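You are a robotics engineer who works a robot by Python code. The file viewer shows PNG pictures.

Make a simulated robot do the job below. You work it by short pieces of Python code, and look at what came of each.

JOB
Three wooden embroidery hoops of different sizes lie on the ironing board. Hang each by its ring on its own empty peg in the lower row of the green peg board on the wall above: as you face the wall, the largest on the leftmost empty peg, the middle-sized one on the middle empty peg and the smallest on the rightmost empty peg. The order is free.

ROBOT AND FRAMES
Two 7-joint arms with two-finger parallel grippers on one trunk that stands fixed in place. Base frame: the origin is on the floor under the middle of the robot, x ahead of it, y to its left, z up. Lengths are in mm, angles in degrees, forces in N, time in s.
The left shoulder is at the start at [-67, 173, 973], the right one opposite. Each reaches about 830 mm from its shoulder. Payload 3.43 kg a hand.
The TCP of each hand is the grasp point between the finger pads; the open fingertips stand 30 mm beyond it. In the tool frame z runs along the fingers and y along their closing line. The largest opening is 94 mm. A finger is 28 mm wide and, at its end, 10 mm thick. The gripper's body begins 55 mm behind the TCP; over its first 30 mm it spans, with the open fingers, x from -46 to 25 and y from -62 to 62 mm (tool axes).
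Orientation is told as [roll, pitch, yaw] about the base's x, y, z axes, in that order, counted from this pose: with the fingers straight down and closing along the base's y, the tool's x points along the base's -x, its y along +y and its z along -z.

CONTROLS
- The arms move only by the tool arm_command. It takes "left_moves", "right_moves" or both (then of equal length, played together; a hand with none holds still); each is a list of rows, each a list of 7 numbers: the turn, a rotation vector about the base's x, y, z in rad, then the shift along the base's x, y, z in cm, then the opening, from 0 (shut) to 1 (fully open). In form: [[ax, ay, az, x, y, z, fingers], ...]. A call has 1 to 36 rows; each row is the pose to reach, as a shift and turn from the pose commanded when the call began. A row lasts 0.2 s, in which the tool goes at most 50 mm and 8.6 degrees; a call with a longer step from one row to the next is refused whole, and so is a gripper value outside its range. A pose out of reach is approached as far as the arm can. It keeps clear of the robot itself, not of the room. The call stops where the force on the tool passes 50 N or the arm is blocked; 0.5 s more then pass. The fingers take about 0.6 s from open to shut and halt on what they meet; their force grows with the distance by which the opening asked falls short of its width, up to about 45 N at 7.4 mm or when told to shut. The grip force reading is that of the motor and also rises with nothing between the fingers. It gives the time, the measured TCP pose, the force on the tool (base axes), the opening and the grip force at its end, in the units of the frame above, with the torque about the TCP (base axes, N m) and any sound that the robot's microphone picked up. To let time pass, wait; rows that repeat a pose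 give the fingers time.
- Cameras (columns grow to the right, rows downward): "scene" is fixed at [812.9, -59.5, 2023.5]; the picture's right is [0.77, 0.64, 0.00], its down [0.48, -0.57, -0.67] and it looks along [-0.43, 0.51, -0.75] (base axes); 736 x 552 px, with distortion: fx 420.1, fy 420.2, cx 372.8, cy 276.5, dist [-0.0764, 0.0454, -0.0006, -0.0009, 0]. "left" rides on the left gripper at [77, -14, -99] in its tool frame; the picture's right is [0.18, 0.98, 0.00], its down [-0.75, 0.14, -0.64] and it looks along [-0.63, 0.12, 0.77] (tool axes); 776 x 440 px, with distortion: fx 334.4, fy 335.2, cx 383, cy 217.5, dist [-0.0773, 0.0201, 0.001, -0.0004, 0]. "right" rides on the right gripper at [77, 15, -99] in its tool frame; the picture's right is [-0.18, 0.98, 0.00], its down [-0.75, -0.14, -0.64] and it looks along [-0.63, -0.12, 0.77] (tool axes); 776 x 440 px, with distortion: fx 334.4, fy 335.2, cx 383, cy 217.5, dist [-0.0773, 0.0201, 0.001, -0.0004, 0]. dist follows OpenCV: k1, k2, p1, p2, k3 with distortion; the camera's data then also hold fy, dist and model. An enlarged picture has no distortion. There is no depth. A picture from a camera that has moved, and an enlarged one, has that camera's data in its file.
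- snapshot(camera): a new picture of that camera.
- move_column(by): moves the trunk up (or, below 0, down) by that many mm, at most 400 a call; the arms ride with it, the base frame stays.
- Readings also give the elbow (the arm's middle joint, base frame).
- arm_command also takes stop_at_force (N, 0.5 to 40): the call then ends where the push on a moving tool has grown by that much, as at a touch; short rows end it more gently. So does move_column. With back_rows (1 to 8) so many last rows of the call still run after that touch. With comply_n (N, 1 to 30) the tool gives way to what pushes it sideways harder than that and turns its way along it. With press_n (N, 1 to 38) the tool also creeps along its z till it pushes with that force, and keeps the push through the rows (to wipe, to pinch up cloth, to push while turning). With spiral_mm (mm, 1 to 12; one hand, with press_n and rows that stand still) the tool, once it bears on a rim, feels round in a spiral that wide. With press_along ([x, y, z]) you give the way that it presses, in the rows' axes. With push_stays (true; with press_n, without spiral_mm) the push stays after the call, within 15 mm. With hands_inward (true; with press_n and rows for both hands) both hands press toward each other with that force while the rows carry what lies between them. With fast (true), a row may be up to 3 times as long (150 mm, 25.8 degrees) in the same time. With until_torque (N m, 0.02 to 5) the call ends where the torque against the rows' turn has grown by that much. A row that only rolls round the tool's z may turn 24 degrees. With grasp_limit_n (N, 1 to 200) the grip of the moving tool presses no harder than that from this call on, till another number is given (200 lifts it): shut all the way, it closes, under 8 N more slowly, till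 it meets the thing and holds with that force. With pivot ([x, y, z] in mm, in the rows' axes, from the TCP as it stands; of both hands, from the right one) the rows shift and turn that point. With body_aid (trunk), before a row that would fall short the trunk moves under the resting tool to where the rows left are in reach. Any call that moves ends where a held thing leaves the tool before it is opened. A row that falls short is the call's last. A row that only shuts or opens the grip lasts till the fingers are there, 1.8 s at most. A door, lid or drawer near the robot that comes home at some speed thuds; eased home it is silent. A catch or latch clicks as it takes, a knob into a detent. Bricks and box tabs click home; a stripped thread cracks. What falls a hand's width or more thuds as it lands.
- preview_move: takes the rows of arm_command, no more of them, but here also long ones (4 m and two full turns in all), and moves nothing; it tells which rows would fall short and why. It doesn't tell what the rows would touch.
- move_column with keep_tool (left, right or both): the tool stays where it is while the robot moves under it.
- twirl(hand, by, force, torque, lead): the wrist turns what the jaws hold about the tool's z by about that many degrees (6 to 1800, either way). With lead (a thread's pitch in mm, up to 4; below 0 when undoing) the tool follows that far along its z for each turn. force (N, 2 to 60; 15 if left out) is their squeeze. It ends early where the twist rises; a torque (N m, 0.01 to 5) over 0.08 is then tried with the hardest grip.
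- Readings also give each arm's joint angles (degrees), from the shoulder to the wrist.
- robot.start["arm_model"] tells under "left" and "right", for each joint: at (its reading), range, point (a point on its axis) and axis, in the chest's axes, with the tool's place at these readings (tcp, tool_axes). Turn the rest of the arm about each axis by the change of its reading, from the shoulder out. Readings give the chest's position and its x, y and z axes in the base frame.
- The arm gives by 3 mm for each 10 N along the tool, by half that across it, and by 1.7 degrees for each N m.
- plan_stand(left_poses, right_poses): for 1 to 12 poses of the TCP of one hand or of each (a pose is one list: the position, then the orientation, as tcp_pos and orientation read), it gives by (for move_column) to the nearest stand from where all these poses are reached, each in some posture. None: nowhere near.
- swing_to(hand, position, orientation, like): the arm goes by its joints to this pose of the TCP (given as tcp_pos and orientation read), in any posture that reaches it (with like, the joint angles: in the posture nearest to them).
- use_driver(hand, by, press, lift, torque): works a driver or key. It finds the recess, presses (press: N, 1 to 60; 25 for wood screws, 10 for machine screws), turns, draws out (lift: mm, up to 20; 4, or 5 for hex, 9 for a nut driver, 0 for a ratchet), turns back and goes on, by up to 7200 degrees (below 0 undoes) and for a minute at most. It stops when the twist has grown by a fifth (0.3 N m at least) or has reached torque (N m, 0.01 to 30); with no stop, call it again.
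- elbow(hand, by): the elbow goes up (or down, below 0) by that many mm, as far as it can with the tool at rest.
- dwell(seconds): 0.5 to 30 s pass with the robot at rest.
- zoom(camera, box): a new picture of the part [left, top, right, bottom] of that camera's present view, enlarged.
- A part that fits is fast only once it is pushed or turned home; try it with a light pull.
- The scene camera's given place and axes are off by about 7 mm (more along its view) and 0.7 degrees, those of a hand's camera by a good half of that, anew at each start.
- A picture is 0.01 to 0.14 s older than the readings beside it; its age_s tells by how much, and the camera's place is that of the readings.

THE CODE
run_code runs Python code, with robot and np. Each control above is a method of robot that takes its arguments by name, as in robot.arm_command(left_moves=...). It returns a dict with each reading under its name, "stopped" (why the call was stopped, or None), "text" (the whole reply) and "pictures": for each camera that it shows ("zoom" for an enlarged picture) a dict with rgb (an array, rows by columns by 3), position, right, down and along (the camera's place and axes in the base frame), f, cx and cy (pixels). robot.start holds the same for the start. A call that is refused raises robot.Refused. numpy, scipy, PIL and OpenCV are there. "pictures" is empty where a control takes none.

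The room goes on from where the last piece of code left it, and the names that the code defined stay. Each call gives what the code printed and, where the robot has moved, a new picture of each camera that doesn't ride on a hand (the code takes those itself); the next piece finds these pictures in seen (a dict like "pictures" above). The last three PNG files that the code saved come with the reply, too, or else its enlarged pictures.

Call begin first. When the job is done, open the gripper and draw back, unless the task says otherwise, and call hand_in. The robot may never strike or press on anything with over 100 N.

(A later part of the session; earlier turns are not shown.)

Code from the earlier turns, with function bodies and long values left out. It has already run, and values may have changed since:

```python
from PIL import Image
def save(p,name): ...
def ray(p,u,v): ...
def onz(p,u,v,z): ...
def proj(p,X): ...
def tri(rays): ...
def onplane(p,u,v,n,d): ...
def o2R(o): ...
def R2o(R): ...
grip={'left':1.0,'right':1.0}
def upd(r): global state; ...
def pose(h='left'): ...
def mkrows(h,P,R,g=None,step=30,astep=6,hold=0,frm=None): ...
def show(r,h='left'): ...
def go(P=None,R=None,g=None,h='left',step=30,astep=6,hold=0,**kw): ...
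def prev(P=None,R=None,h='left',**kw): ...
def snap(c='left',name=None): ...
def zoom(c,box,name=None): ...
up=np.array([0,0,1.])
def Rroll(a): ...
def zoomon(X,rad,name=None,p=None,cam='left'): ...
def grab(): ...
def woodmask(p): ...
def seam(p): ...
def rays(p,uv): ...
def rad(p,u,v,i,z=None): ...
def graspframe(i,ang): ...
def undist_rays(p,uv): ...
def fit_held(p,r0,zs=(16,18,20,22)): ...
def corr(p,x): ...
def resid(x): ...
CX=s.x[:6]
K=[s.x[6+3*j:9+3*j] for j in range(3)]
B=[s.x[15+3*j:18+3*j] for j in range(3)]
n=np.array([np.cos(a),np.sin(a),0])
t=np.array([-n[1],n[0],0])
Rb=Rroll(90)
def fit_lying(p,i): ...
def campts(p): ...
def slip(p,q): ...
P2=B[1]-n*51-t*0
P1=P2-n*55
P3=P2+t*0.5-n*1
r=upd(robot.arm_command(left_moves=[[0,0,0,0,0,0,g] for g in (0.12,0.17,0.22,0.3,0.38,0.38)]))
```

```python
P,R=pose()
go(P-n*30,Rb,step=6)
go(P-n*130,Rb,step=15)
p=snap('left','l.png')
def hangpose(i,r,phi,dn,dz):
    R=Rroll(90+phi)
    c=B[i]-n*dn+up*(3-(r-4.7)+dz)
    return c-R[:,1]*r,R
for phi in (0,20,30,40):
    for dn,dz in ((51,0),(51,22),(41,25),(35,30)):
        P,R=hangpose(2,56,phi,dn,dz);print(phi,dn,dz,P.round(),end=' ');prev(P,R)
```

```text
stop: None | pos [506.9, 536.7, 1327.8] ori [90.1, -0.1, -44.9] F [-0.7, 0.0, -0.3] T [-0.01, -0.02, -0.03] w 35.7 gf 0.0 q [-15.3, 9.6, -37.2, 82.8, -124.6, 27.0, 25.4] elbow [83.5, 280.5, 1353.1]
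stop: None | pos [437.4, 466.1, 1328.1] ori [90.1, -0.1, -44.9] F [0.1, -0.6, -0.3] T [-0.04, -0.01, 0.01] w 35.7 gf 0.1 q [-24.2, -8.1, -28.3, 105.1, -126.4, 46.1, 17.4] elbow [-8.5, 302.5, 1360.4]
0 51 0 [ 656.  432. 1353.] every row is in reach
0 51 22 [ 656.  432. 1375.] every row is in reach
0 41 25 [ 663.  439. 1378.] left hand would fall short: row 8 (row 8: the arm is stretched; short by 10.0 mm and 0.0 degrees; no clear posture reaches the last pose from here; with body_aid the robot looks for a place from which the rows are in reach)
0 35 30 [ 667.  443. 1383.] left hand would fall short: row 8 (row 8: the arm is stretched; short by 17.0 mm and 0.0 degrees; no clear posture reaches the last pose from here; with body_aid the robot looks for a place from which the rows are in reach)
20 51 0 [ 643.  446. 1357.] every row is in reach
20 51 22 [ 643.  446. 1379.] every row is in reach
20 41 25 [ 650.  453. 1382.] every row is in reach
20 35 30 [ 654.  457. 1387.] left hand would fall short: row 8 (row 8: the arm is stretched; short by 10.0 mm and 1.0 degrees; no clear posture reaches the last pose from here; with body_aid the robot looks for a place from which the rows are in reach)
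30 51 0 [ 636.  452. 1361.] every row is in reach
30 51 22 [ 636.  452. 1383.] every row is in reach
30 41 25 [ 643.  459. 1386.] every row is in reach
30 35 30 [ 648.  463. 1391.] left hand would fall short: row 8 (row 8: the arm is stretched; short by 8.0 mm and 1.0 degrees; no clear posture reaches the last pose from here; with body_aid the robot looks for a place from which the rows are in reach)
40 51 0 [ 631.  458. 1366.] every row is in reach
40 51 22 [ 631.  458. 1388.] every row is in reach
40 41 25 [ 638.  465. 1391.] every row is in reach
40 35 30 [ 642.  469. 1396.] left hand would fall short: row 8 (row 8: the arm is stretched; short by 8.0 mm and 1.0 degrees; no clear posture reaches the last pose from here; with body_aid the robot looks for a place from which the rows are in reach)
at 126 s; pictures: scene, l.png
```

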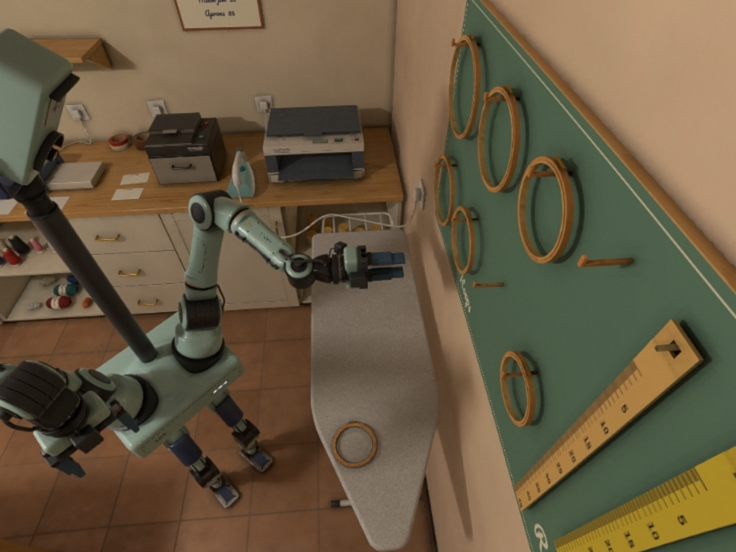

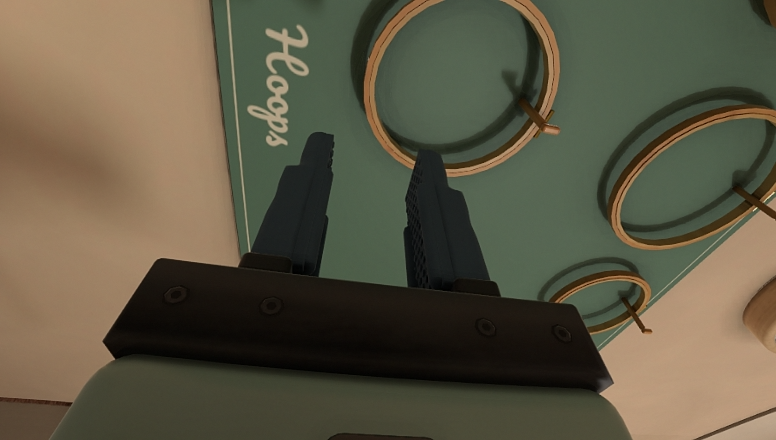

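```python
G,Rg=graspframe(2,-73.5);print(G)
r=prev(G+up*170,Rg,step=20,astep=5)
if 'every row' in r['text']:
    go(G+up*170,Rg,step=20,astep=5,g=0.36)
    go(G+up*55,Rg,step=15,hold=2)
    p=snap('left','l.png')
    x=fit_lying(p,2)
```

```text
[547.07 165.37 883.75]
every row is in reach
stop: None | pos [546.6, 164.8, 1054.3] ori [-0.5, -0.5, 16.4] F [-0.3, 0.5, 0.7] T [0.02, -0.01, 0.0] w 33.9 gf 0.1 q [-11.6, 46.1, -6.5, 47.6, -15.4, 84.8, 24.0] elbow [247.1, 194.8, 1247.7]
stop: None | pos [546.5, 165.3, 940.6] ori [0.0, -0.2, 16.4] F [-0.9, 0.1, -1.0] T [0.03, -0.01, -0.02] w 33.9 gf 0.1 q [-8.6, 50.0, -7.4, 61.1, -15.9, 67.3, 25.6] elbow [262.4, 200.7, 1226.8]
fit [530.42 219.77  55.95] 680 was [531.17 219.07 883.75  56.01]
at 134 s; pictures: scene, l.png
```

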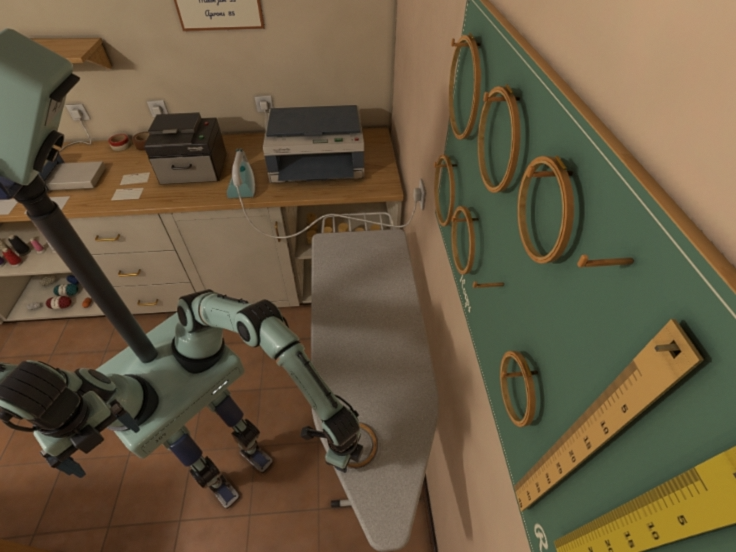

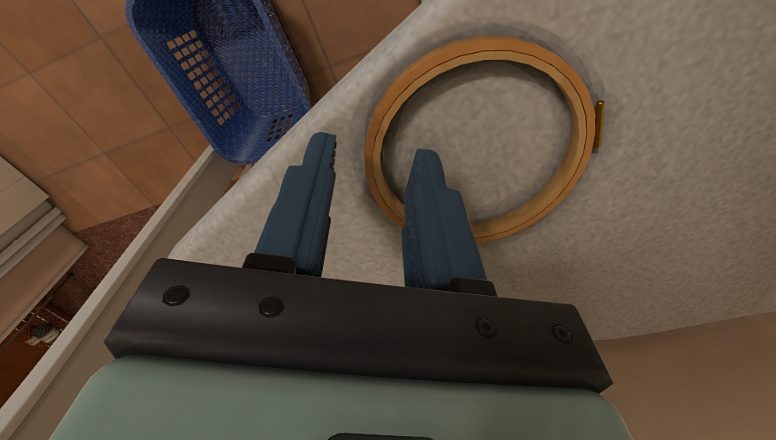

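```python
G2=G+np.array([-0.6,0.8,0])
go([G2[0],G2[1],917],Rg,step=4,stop_at_force=4)
go([G2[0],G2[1],903],Rg,step=1.5,stop_at_force=4)
z=zoom('left',[300,100,460,240],'z1.png')
r=upd(robot.arm_command(left_moves=[[0,0,0,0,0,0,g] for g in (0.28,0.22,0.22)]));grip['left']=0.22;show(r)
z=zoom('left',[300,100,460,240],'z2.png')
```

```text
stop: None | pos [547.1, 165.5, 914.5] ori [-0.2, 0.4, 16.4] F [0.7, -0.2, -0.2] T [0.02, 0.03, 0.01] w 33.9 gf 0.0 q [-7.5, 52.0, -7.3, 61.7, -15.7, 64.9, 25.3] elbow [267.4, 204.6, 1215.4]
stop: stopped in row 7 (left hand): the force on the tool changed by as much as was asked; the commanded pose now lies on the row's line, as far along as the tool got | pos [546.2, 166.3, 910.0] ori [-0.1, 0.0, 16.3] F [0.0, -0.9, -0.1] T [-0.03, 0.02, 0.03] w 33.9 gf 0.1 q [-7.6, 52.0, -7.6, 62.6, -15.9, 63.7, 25.6] elbow [267.4, 204.6, 1215.4]
stop: None | pos [546.4, 166.3, 912.3] ori [0.0, -0.1, 16.3] F [0.1, 0.2, -0.8] T [0.01, 0.0, 0.0] w 21.0 gf 0.1 q [-7.7, 51.9, -7.6, 62.6, -15.9, 63.9, 25.6] elbow [264.2, 201.7, 1218.4]
at 138 s; pictures: scene, z1.png, z2.png
```

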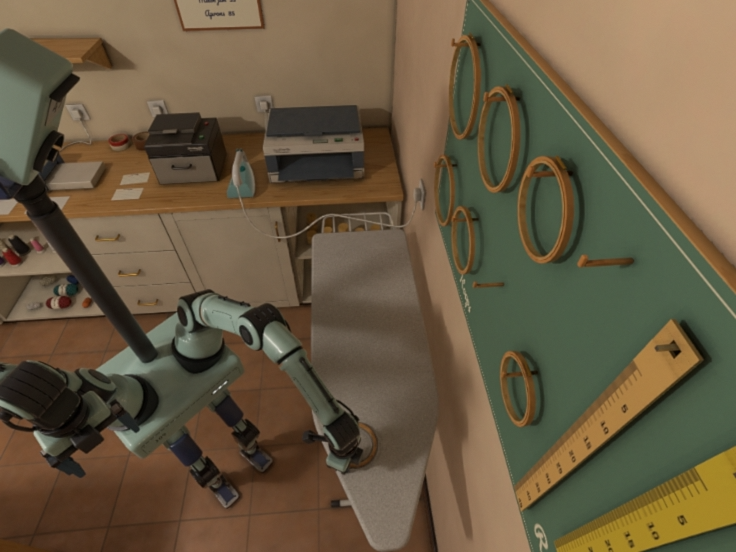

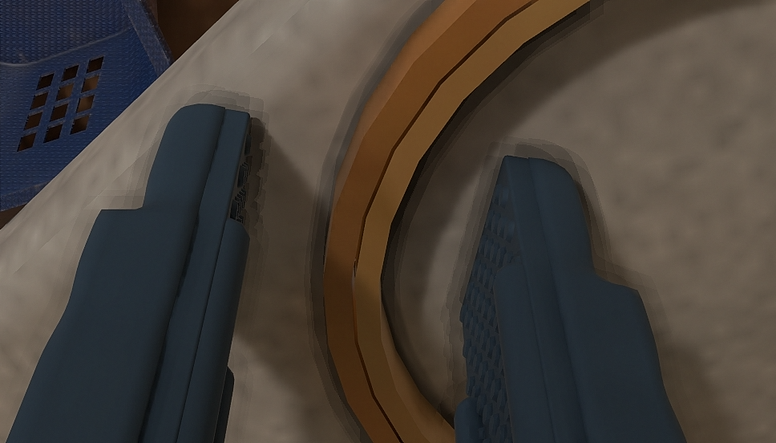

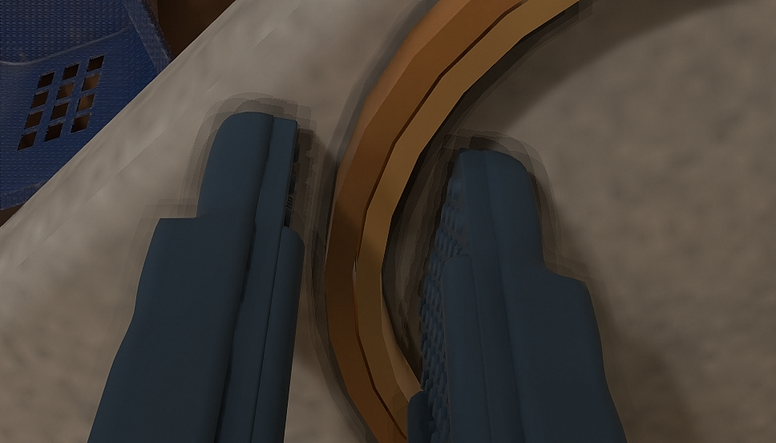

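```python
r=upd(robot.arm_command(left_moves=[[0,0,0,0,0,-0.13,0.22]]*2));show(r)
r=upd(robot.arm_command(left_moves=[[0,0,0,0,0,0,g] for g in (0.15,0.1,0,0,0)]));grip['left']=0;show(r)
show(upd(robot.dwell(seconds=0.6)))
pA=snap('left','l0.png')
P,R=pose()
go(P+up*5,R,step=1)
go(P+up*25,R,step=3)
pB=snap('left','l.png');slip(pA,pB);fit_held(corr(pB,CX),56,zs=(24,26,28))
```

```text
stop: None | pos [547.1, 167.2, 911.2] ori [-0.1, -0.1, 16.3] F [-0.6, -0.5, 0.4] T [-0.01, -0.01, 0.0] w 21.0 gf 0.0 q [-7.7, 51.9, -7.6, 62.6, -15.9, 63.8, 25.6] elbow [265.6, 202.0, 1216.1]
stop: None | pos [547.0, 167.2, 910.9] ori [-0.1, 0.0, 16.3] F [-0.2, -0.4, 0.1] T [0.01, -0.01, -0.02] w 10.5 gf 39.3 q [-7.6, 52.0, -7.6, 62.6, -15.9, 63.8, 25.6] elbow [265.6, 202.0, 1216.1]
stop: None | pos [547.0, 167.2, 910.9] ori [-0.1, 0.0, 16.3] F [0.0, -0.5, 0.5] T [0.01, 0.0, -0.01] w 10.5 gf 39.0 q [-7.6, 52.0, -7.6, 62.6, -15.9, 63.8, 25.6] elbow [265.6, 202.0, 1216.1]
stop: None | pos [546.3, 166.0, 915.3] ori [-0.1, -0.1, 16.3] F [0.2, 1.1, -0.6] T [0.0, 0.03, 0.02] w 10.5 gf 39.3 q [-7.8, 51.6, -7.6, 62.4, -15.9, 64.4, 25.6] elbow [265.9, 200.9, 1220.1]
stop: None | pos [548.2, 167.9, 936.6] ori [-0.1, 0.0, 16.3] F [0.2, -0.5, -0.7] T [-0.03, 0.03, -0.01] w 10.5 gf 39.5 q [-8.4, 50.3, -7.5, 61.0, -15.7, 67.2, 25.3] elbow [261.4, 202.2, 1227.9]
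seam shift px: median 0.0 p75 0.0
24 [ 0.83 54.14 55.2 ] 753 0.2
26 [-0.45 55.19 56.09] 753 0.21
28 [-1.74 56.24 56.99] 753 0.21
at 144 s; pictures: scene, l0.png, l.png
```

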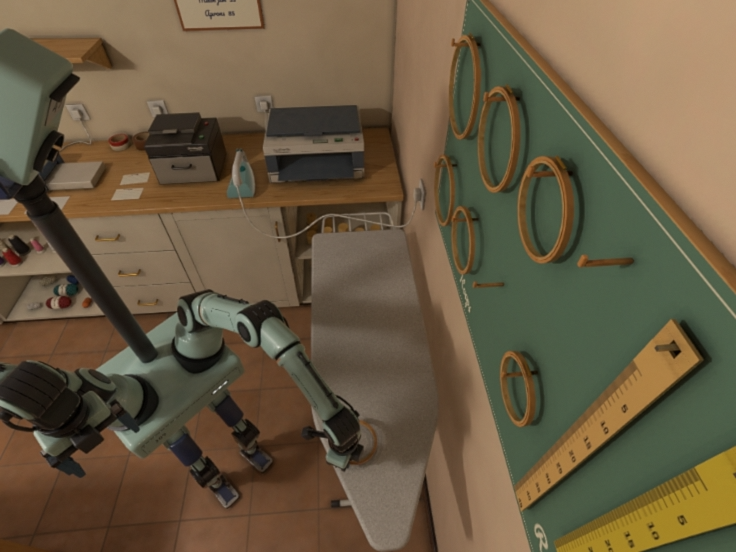

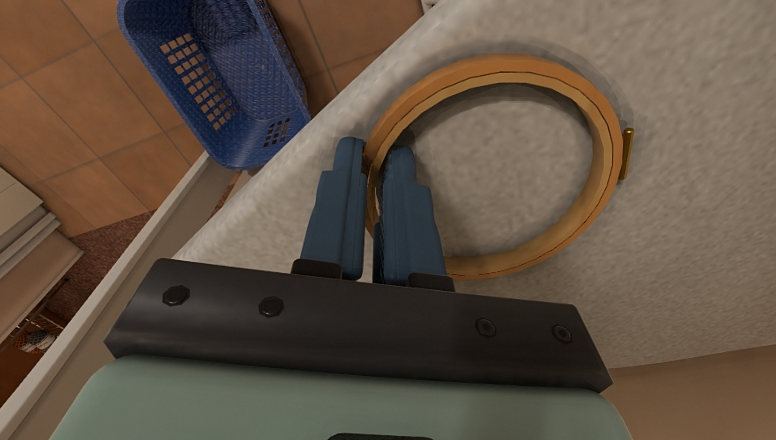

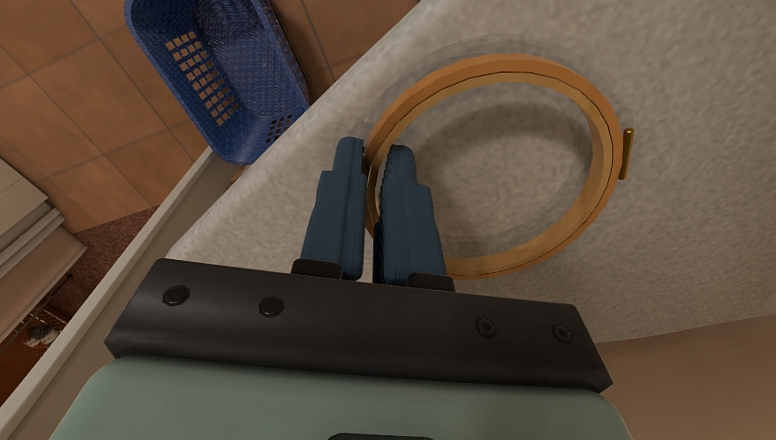

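```python
P,R=pose()
go(P+n*50+t*70,R,step=12)
rows=[[0,0,0,0,0,z,0] for z in (1.5,0,1.5,0,2,0)]
show(upd(robot.arm_command(left_moves=rows)))
pC=snap('left','l.png');slip(pB,pC)
P,R=pose()
go(P+up*110,R,step=15)
Ppre,Rc=hangpose(2,55.7,30,170,24)
print(Ppre);r=prev(Ppre,Rc,step=20,astep=4.5);print(len(mkrows('left',Ppre,Rc,step=20,astep=4.5)))
```

```text
stop: None | pos [534.0, 252.0, 936.5] ori [-0.1, 0.0, 16.3] F [0.6, 1.0, -0.9] T [0.03, 0.0, -0.03] w 10.5 gf 39.4 q [-0.6, 45.5, -8.0, 64.6, -15.4, 65.4, 16.8] elbow [249.0, 245.1, 1234.9]
stop: None | pos [534.4, 252.5, 936.1] ori [-0.1, 0.0, 16.3] F [-0.2, 0.0, 0.0] T [-0.03, -0.02, -0.03] w 10.5 gf 39.3 q [-0.6, 45.6, -8.1, 64.5, -15.3, 65.4, 16.7] elbow [248.9, 243.5, 1235.4]
seam shift px: median 0.0 p75 0.0
stop: None | pos [533.1, 251.1, 1045.7] ori [-0.1, 0.0, 16.3] F [-0.2, 0.4, -0.6] T [-0.03, -0.03, -0.01] w 10.5 gf 39.4 q [-3.9, 41.2, -7.9, 52.6, -14.9, 82.2, 15.4] elbow [235.2, 238.8, 1258.4]
[ 552.23  367.67 1385.25]
every row is in reach
27
at 150 s; pictures: scene, l.png
```

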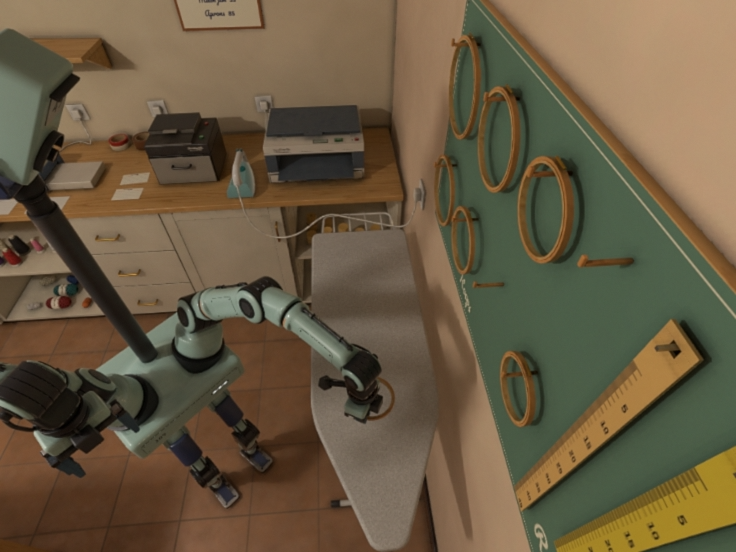

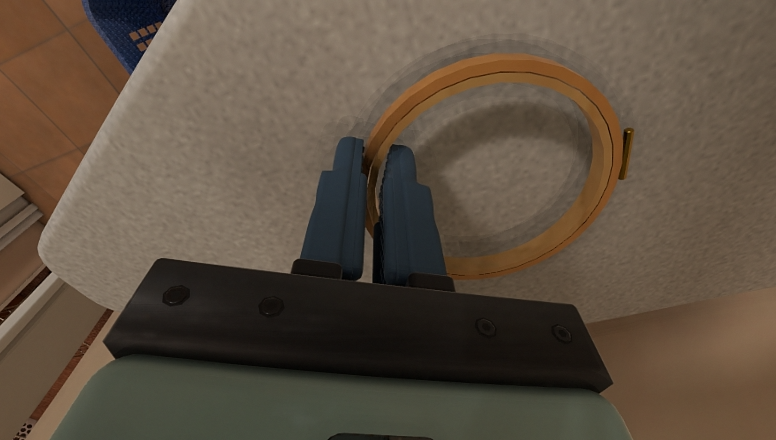

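```python
go(Ppre,Rc,step=20,astep=4)
p=snap('left','l.png')
print(proj(corr(p,CX),[K[2],B[2]]))
P2,_=hangpose(2,55.7,30,51,24);P2=P2+t*1
prev(P2,Rc,step=8)
```

```text
stop: None | pos [553.4, 369.2, 1384.7] ori [90.9, 29.8, -44.7] F [0.3, -0.1, 0.5] T [-0.03, -0.02, 0.0] w 10.5 gf 39.5 q [-32.7, 15.6, -30.3, 75.4, -104.8, 47.8, -27.0] elbow [108.2, 232.2, 1354.1]
[[497.09 104.35]
 [471.96  81.05]]
every row is in reach
at 158 s; pictures: scene, l.png
```

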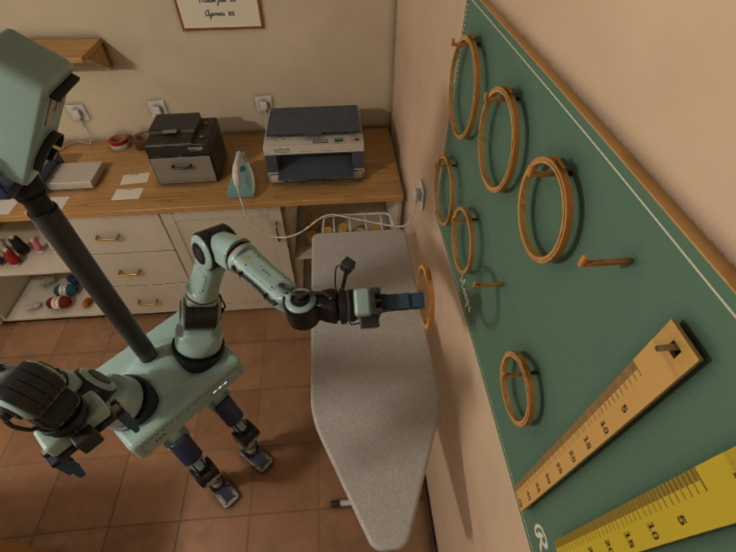

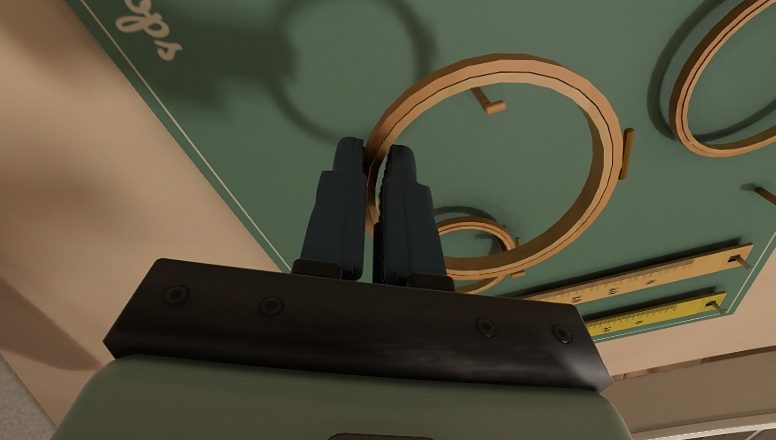

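```python
go(P2-n*55,Rc,step=10)
r=go(P2,Rc,step=4,stop_at_force=5);print(P2)
p=snap('left','l.png')
zs=zoom('scene',[430,245,550,345],'z1.png')
```

```text
stop: None | pos [596.4, 414.6, 1385.6] ori [89.7, 29.9, -44.8] F [-0.1, 0.8, -0.1] T [0.0, 0.03, -0.02] w 10.5 gf 39.1 q [-21.3, 25.3, -29.5, 57.4, -91.4, 38.7, -37.4] elbow [160.0, 227.4, 1328.2]
stop: None | pos [634.2, 451.6, 1385.0] ori [90.1, 29.9, -45.0] F [0.8, -0.9, -0.4] T [-0.01, -0.02, -0.01] w 10.5 gf 39.4 q [-6.6, 37.5, -21.4, 31.9, -74.2, 35.4, -56.6] elbow [221.3, 243.2, 1271.2]
[ 635.67  452.53 1385.25]
at 163 s; pictures: scene, l.png, z1.png
```

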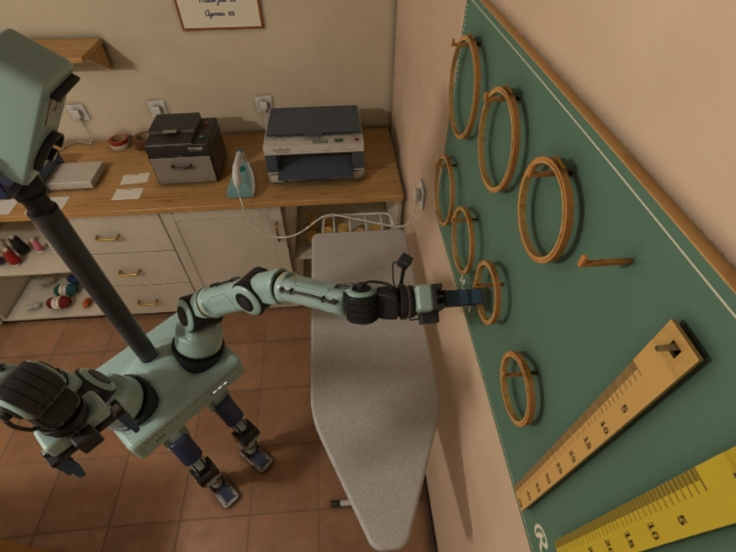

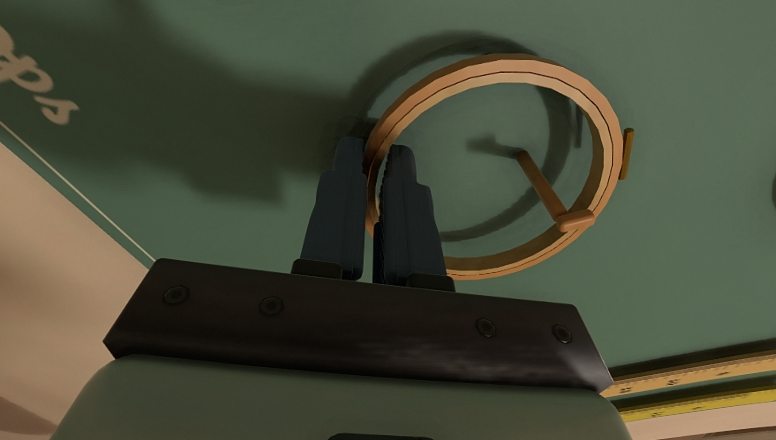

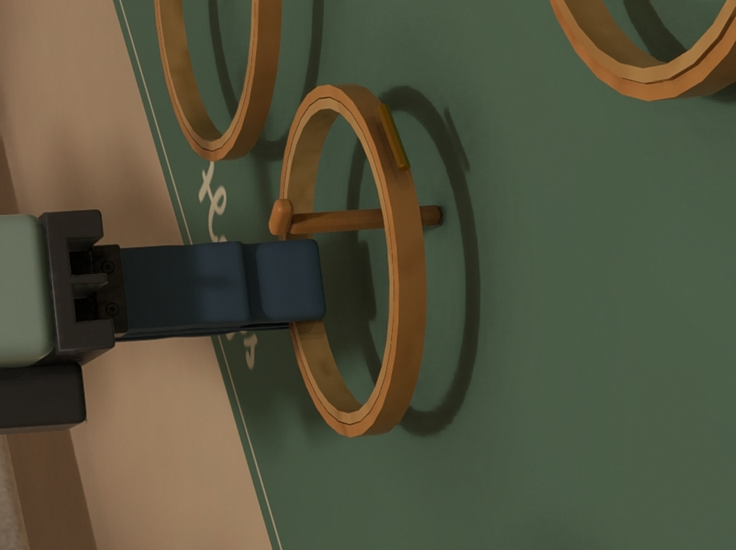

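```python
P3=P2+n*1;P3[2]=1370
go(P3,Rc,step=3,stop_at_force=3)
P3[2]=1353
go(P3,Rc,step=1,stop_at_force=2.5)
p=snap('left','l.png')
zs=zoom('scene',[430,245,550,345],'z1.png')
zoom('left',[510,100,686,240],'z2.png');
```

```text
stop: None | pos [637.8, 453.4, 1371.1] ori [90.1, 29.9, -45.0] F [-0.3, -0.3, -0.2] T [-0.02, 0.03, 0.01] w 10.5 gf 39.2 q [-7.8, 36.6, -24.3, 36.8, -77.6, 33.6, -50.3] elbow [213.1, 240.8, 1280.9]
stop: stopped in row 12 (left hand): the force on the tool changed by as much as was asked; the commanded pose now lies on the row's line, as far along as the tool got | pos [636.7, 452.6, 1363.0] ori [90.0, 29.9, -45.0] F [-0.2, -0.3, -0.1] T [0.0, 0.01, 0.02] w 10.5 gf 39.5 q [-9.1, 35.7, -26.3, 40.6, -80.3, 32.8, -45.9] elbow [210.1, 241.6, 1281.4]
at 167 s; pictures: scene, l.png, z1.png, z2.png
```

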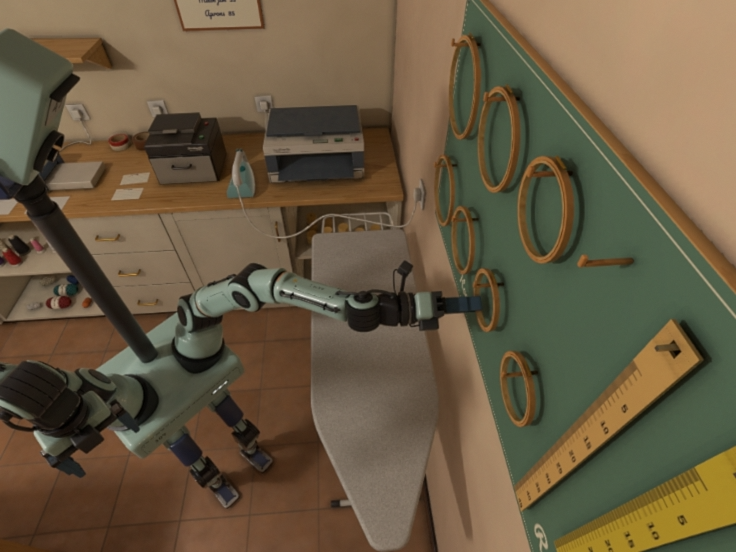

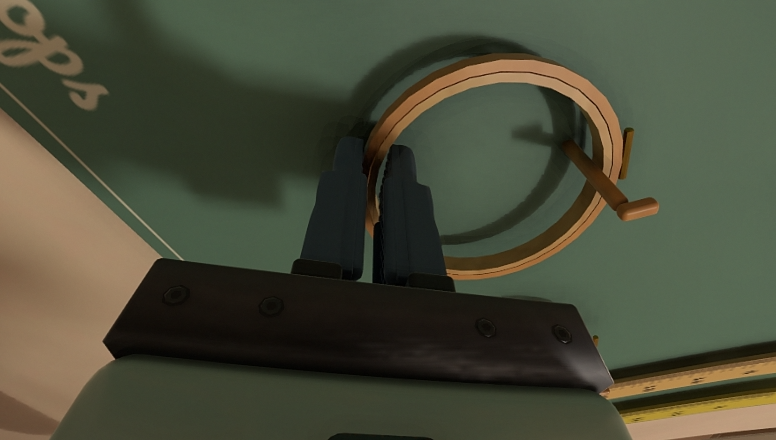

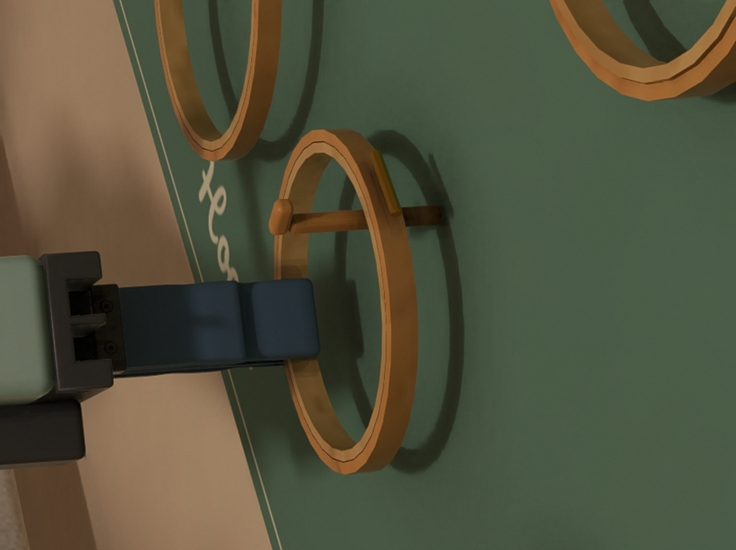

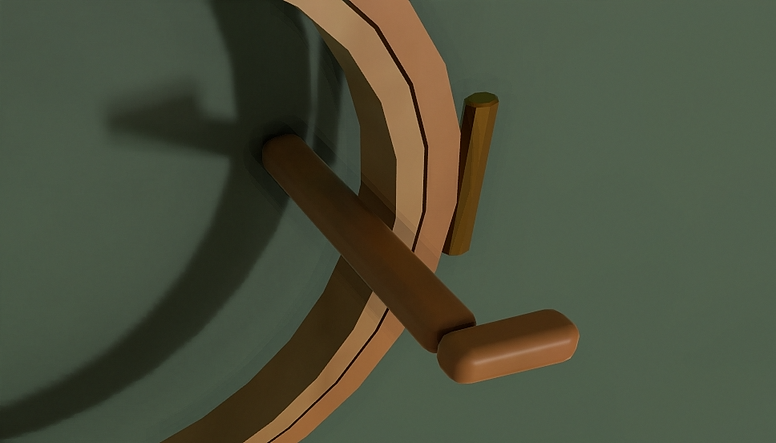

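```python
r=upd(robot.arm_command(left_moves=[[0,0,0,0,0,0,g] for g in (0.12,0.17,0.22,0.3,0.38,0.38)]));grip['left']=0.38;show(r)
upd(robot.dwell(seconds=1.0))
p=snap('left','l.png')
zs=zoom('scene',[430,245,550,345],'z1.png')
```

```text
stop: None | pos [636.3, 452.8, 1365.0] ori [90.0, 29.9, -45.0] F [-1.2, -0.4, 0.2] T [0.04, 0.02, -0.01] w 36.0 gf 0.1 q [-8.9, 35.9, -26.0, 40.0, -79.8, 33.0, -46.7] elbow [211.0, 239.9, 1283.0]
at 170 s; pictures: scene, l.png, z1.png
```

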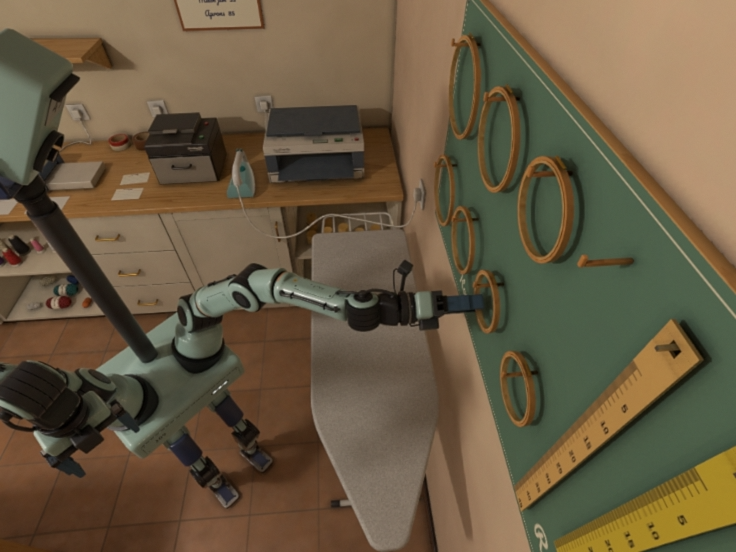

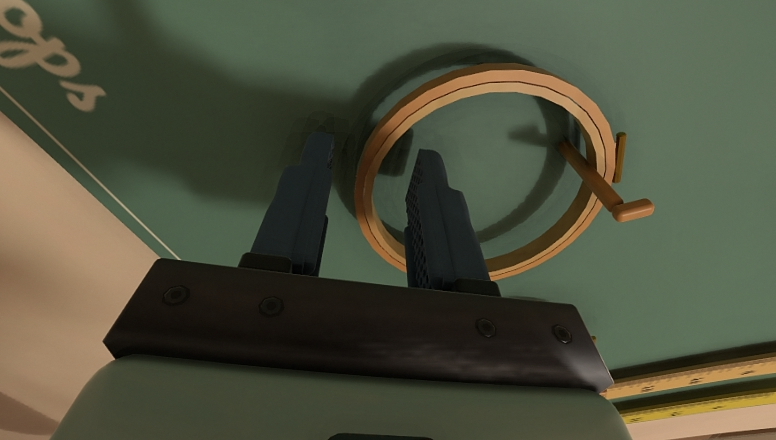

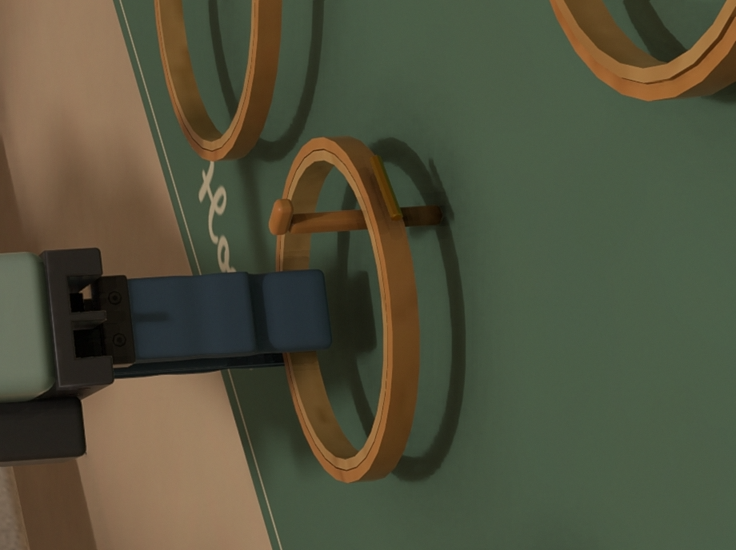

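```python
P,R=pose()
go(P-n*30,Rc,step=6)
go(P-n*140,Rc,step=15)
Pf=np.array([330,340,1330.]);Rf=o2R([0,-72,45])
r=prev(Pf,Rf,step=20,astep=6)
if 'every row' in r['text']:
    go(Pf,Rf,step=20,astep=6,g=1.0)
upd(robot.dwell(seconds=5))
p=snap('left');Image.fromarray(p['rgb'][::-1,::-1]).save('l.png')
zs=zoom('scene',[390,135,590,435],'z1.png')
```

```text
stop: None | pos [616.4, 431.4, 1364.4] ori [90.1, 29.9, -45.0] F [-0.2, -0.2, 0.3] T [-0.04, 0.01, 0.02] w 36.0 gf 0.0 q [-17.2, 29.6, -31.1, 53.5, -89.6, 34.4, -35.6] elbow [178.8, 227.1, 1310.3]
stop: None | pos [535.7, 354.4, 1365.7] ori [89.7, 30.4, -45.4] F [0.7, 0.3, -0.1] T [-0.01, 0.01, -0.01] w 36.0 gf 0.0 q [-37.4, 12.7, -32.0, 83.2, -107.7, 51.6, -23.6] elbow [91.9, 236.6, 1360.9]
every row is in reach
stop: None | pos [330.2, 340.3, 1330.0] ori [-0.7, -72.0, 45.4] F [-0.1, -0.2, -0.5] T [-0.02, 0.05, -0.01] w 94.2 gf 0.2 q [-50.4, -23.9, -16.0, 115.5, -95.6, 81.9, 80.8] elbow [-57.3, 358.2, 1326.7]
at 183 s; pictures: scene, l.png, z1.png
```

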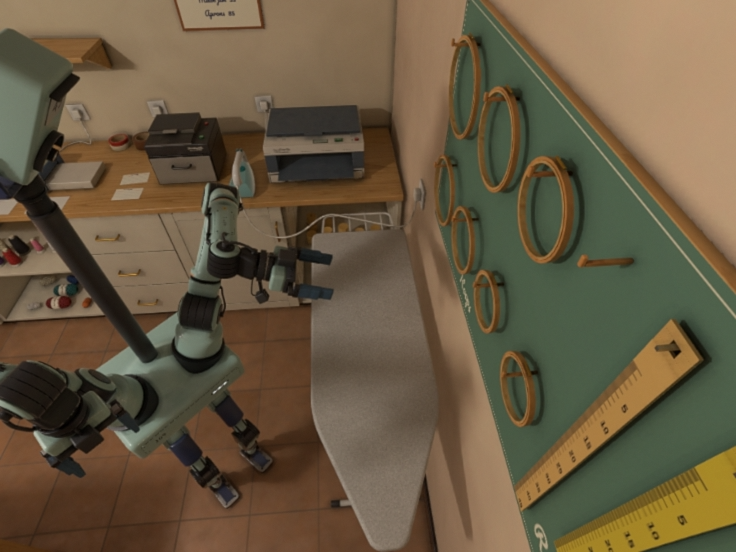

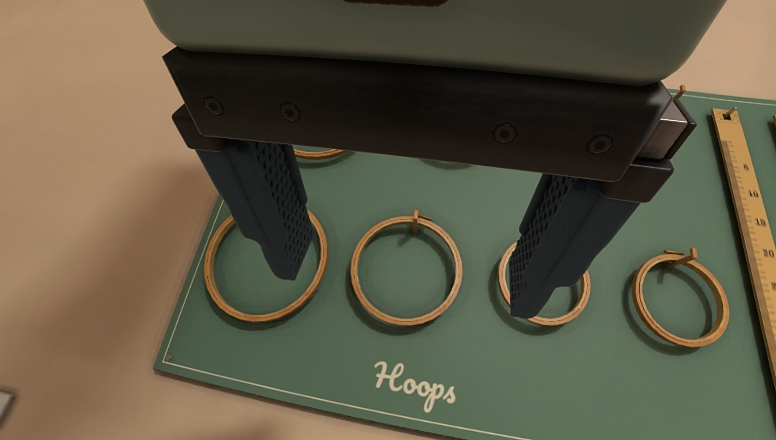

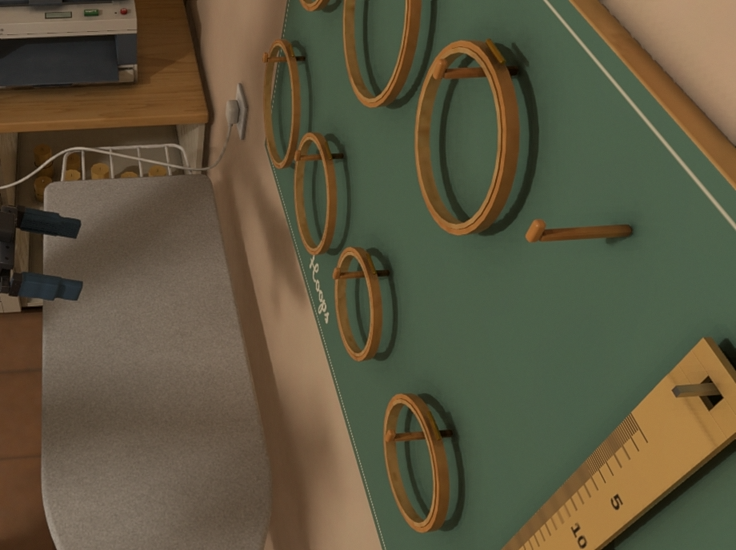

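Request:
hand_in()

```text
Handed in.
```

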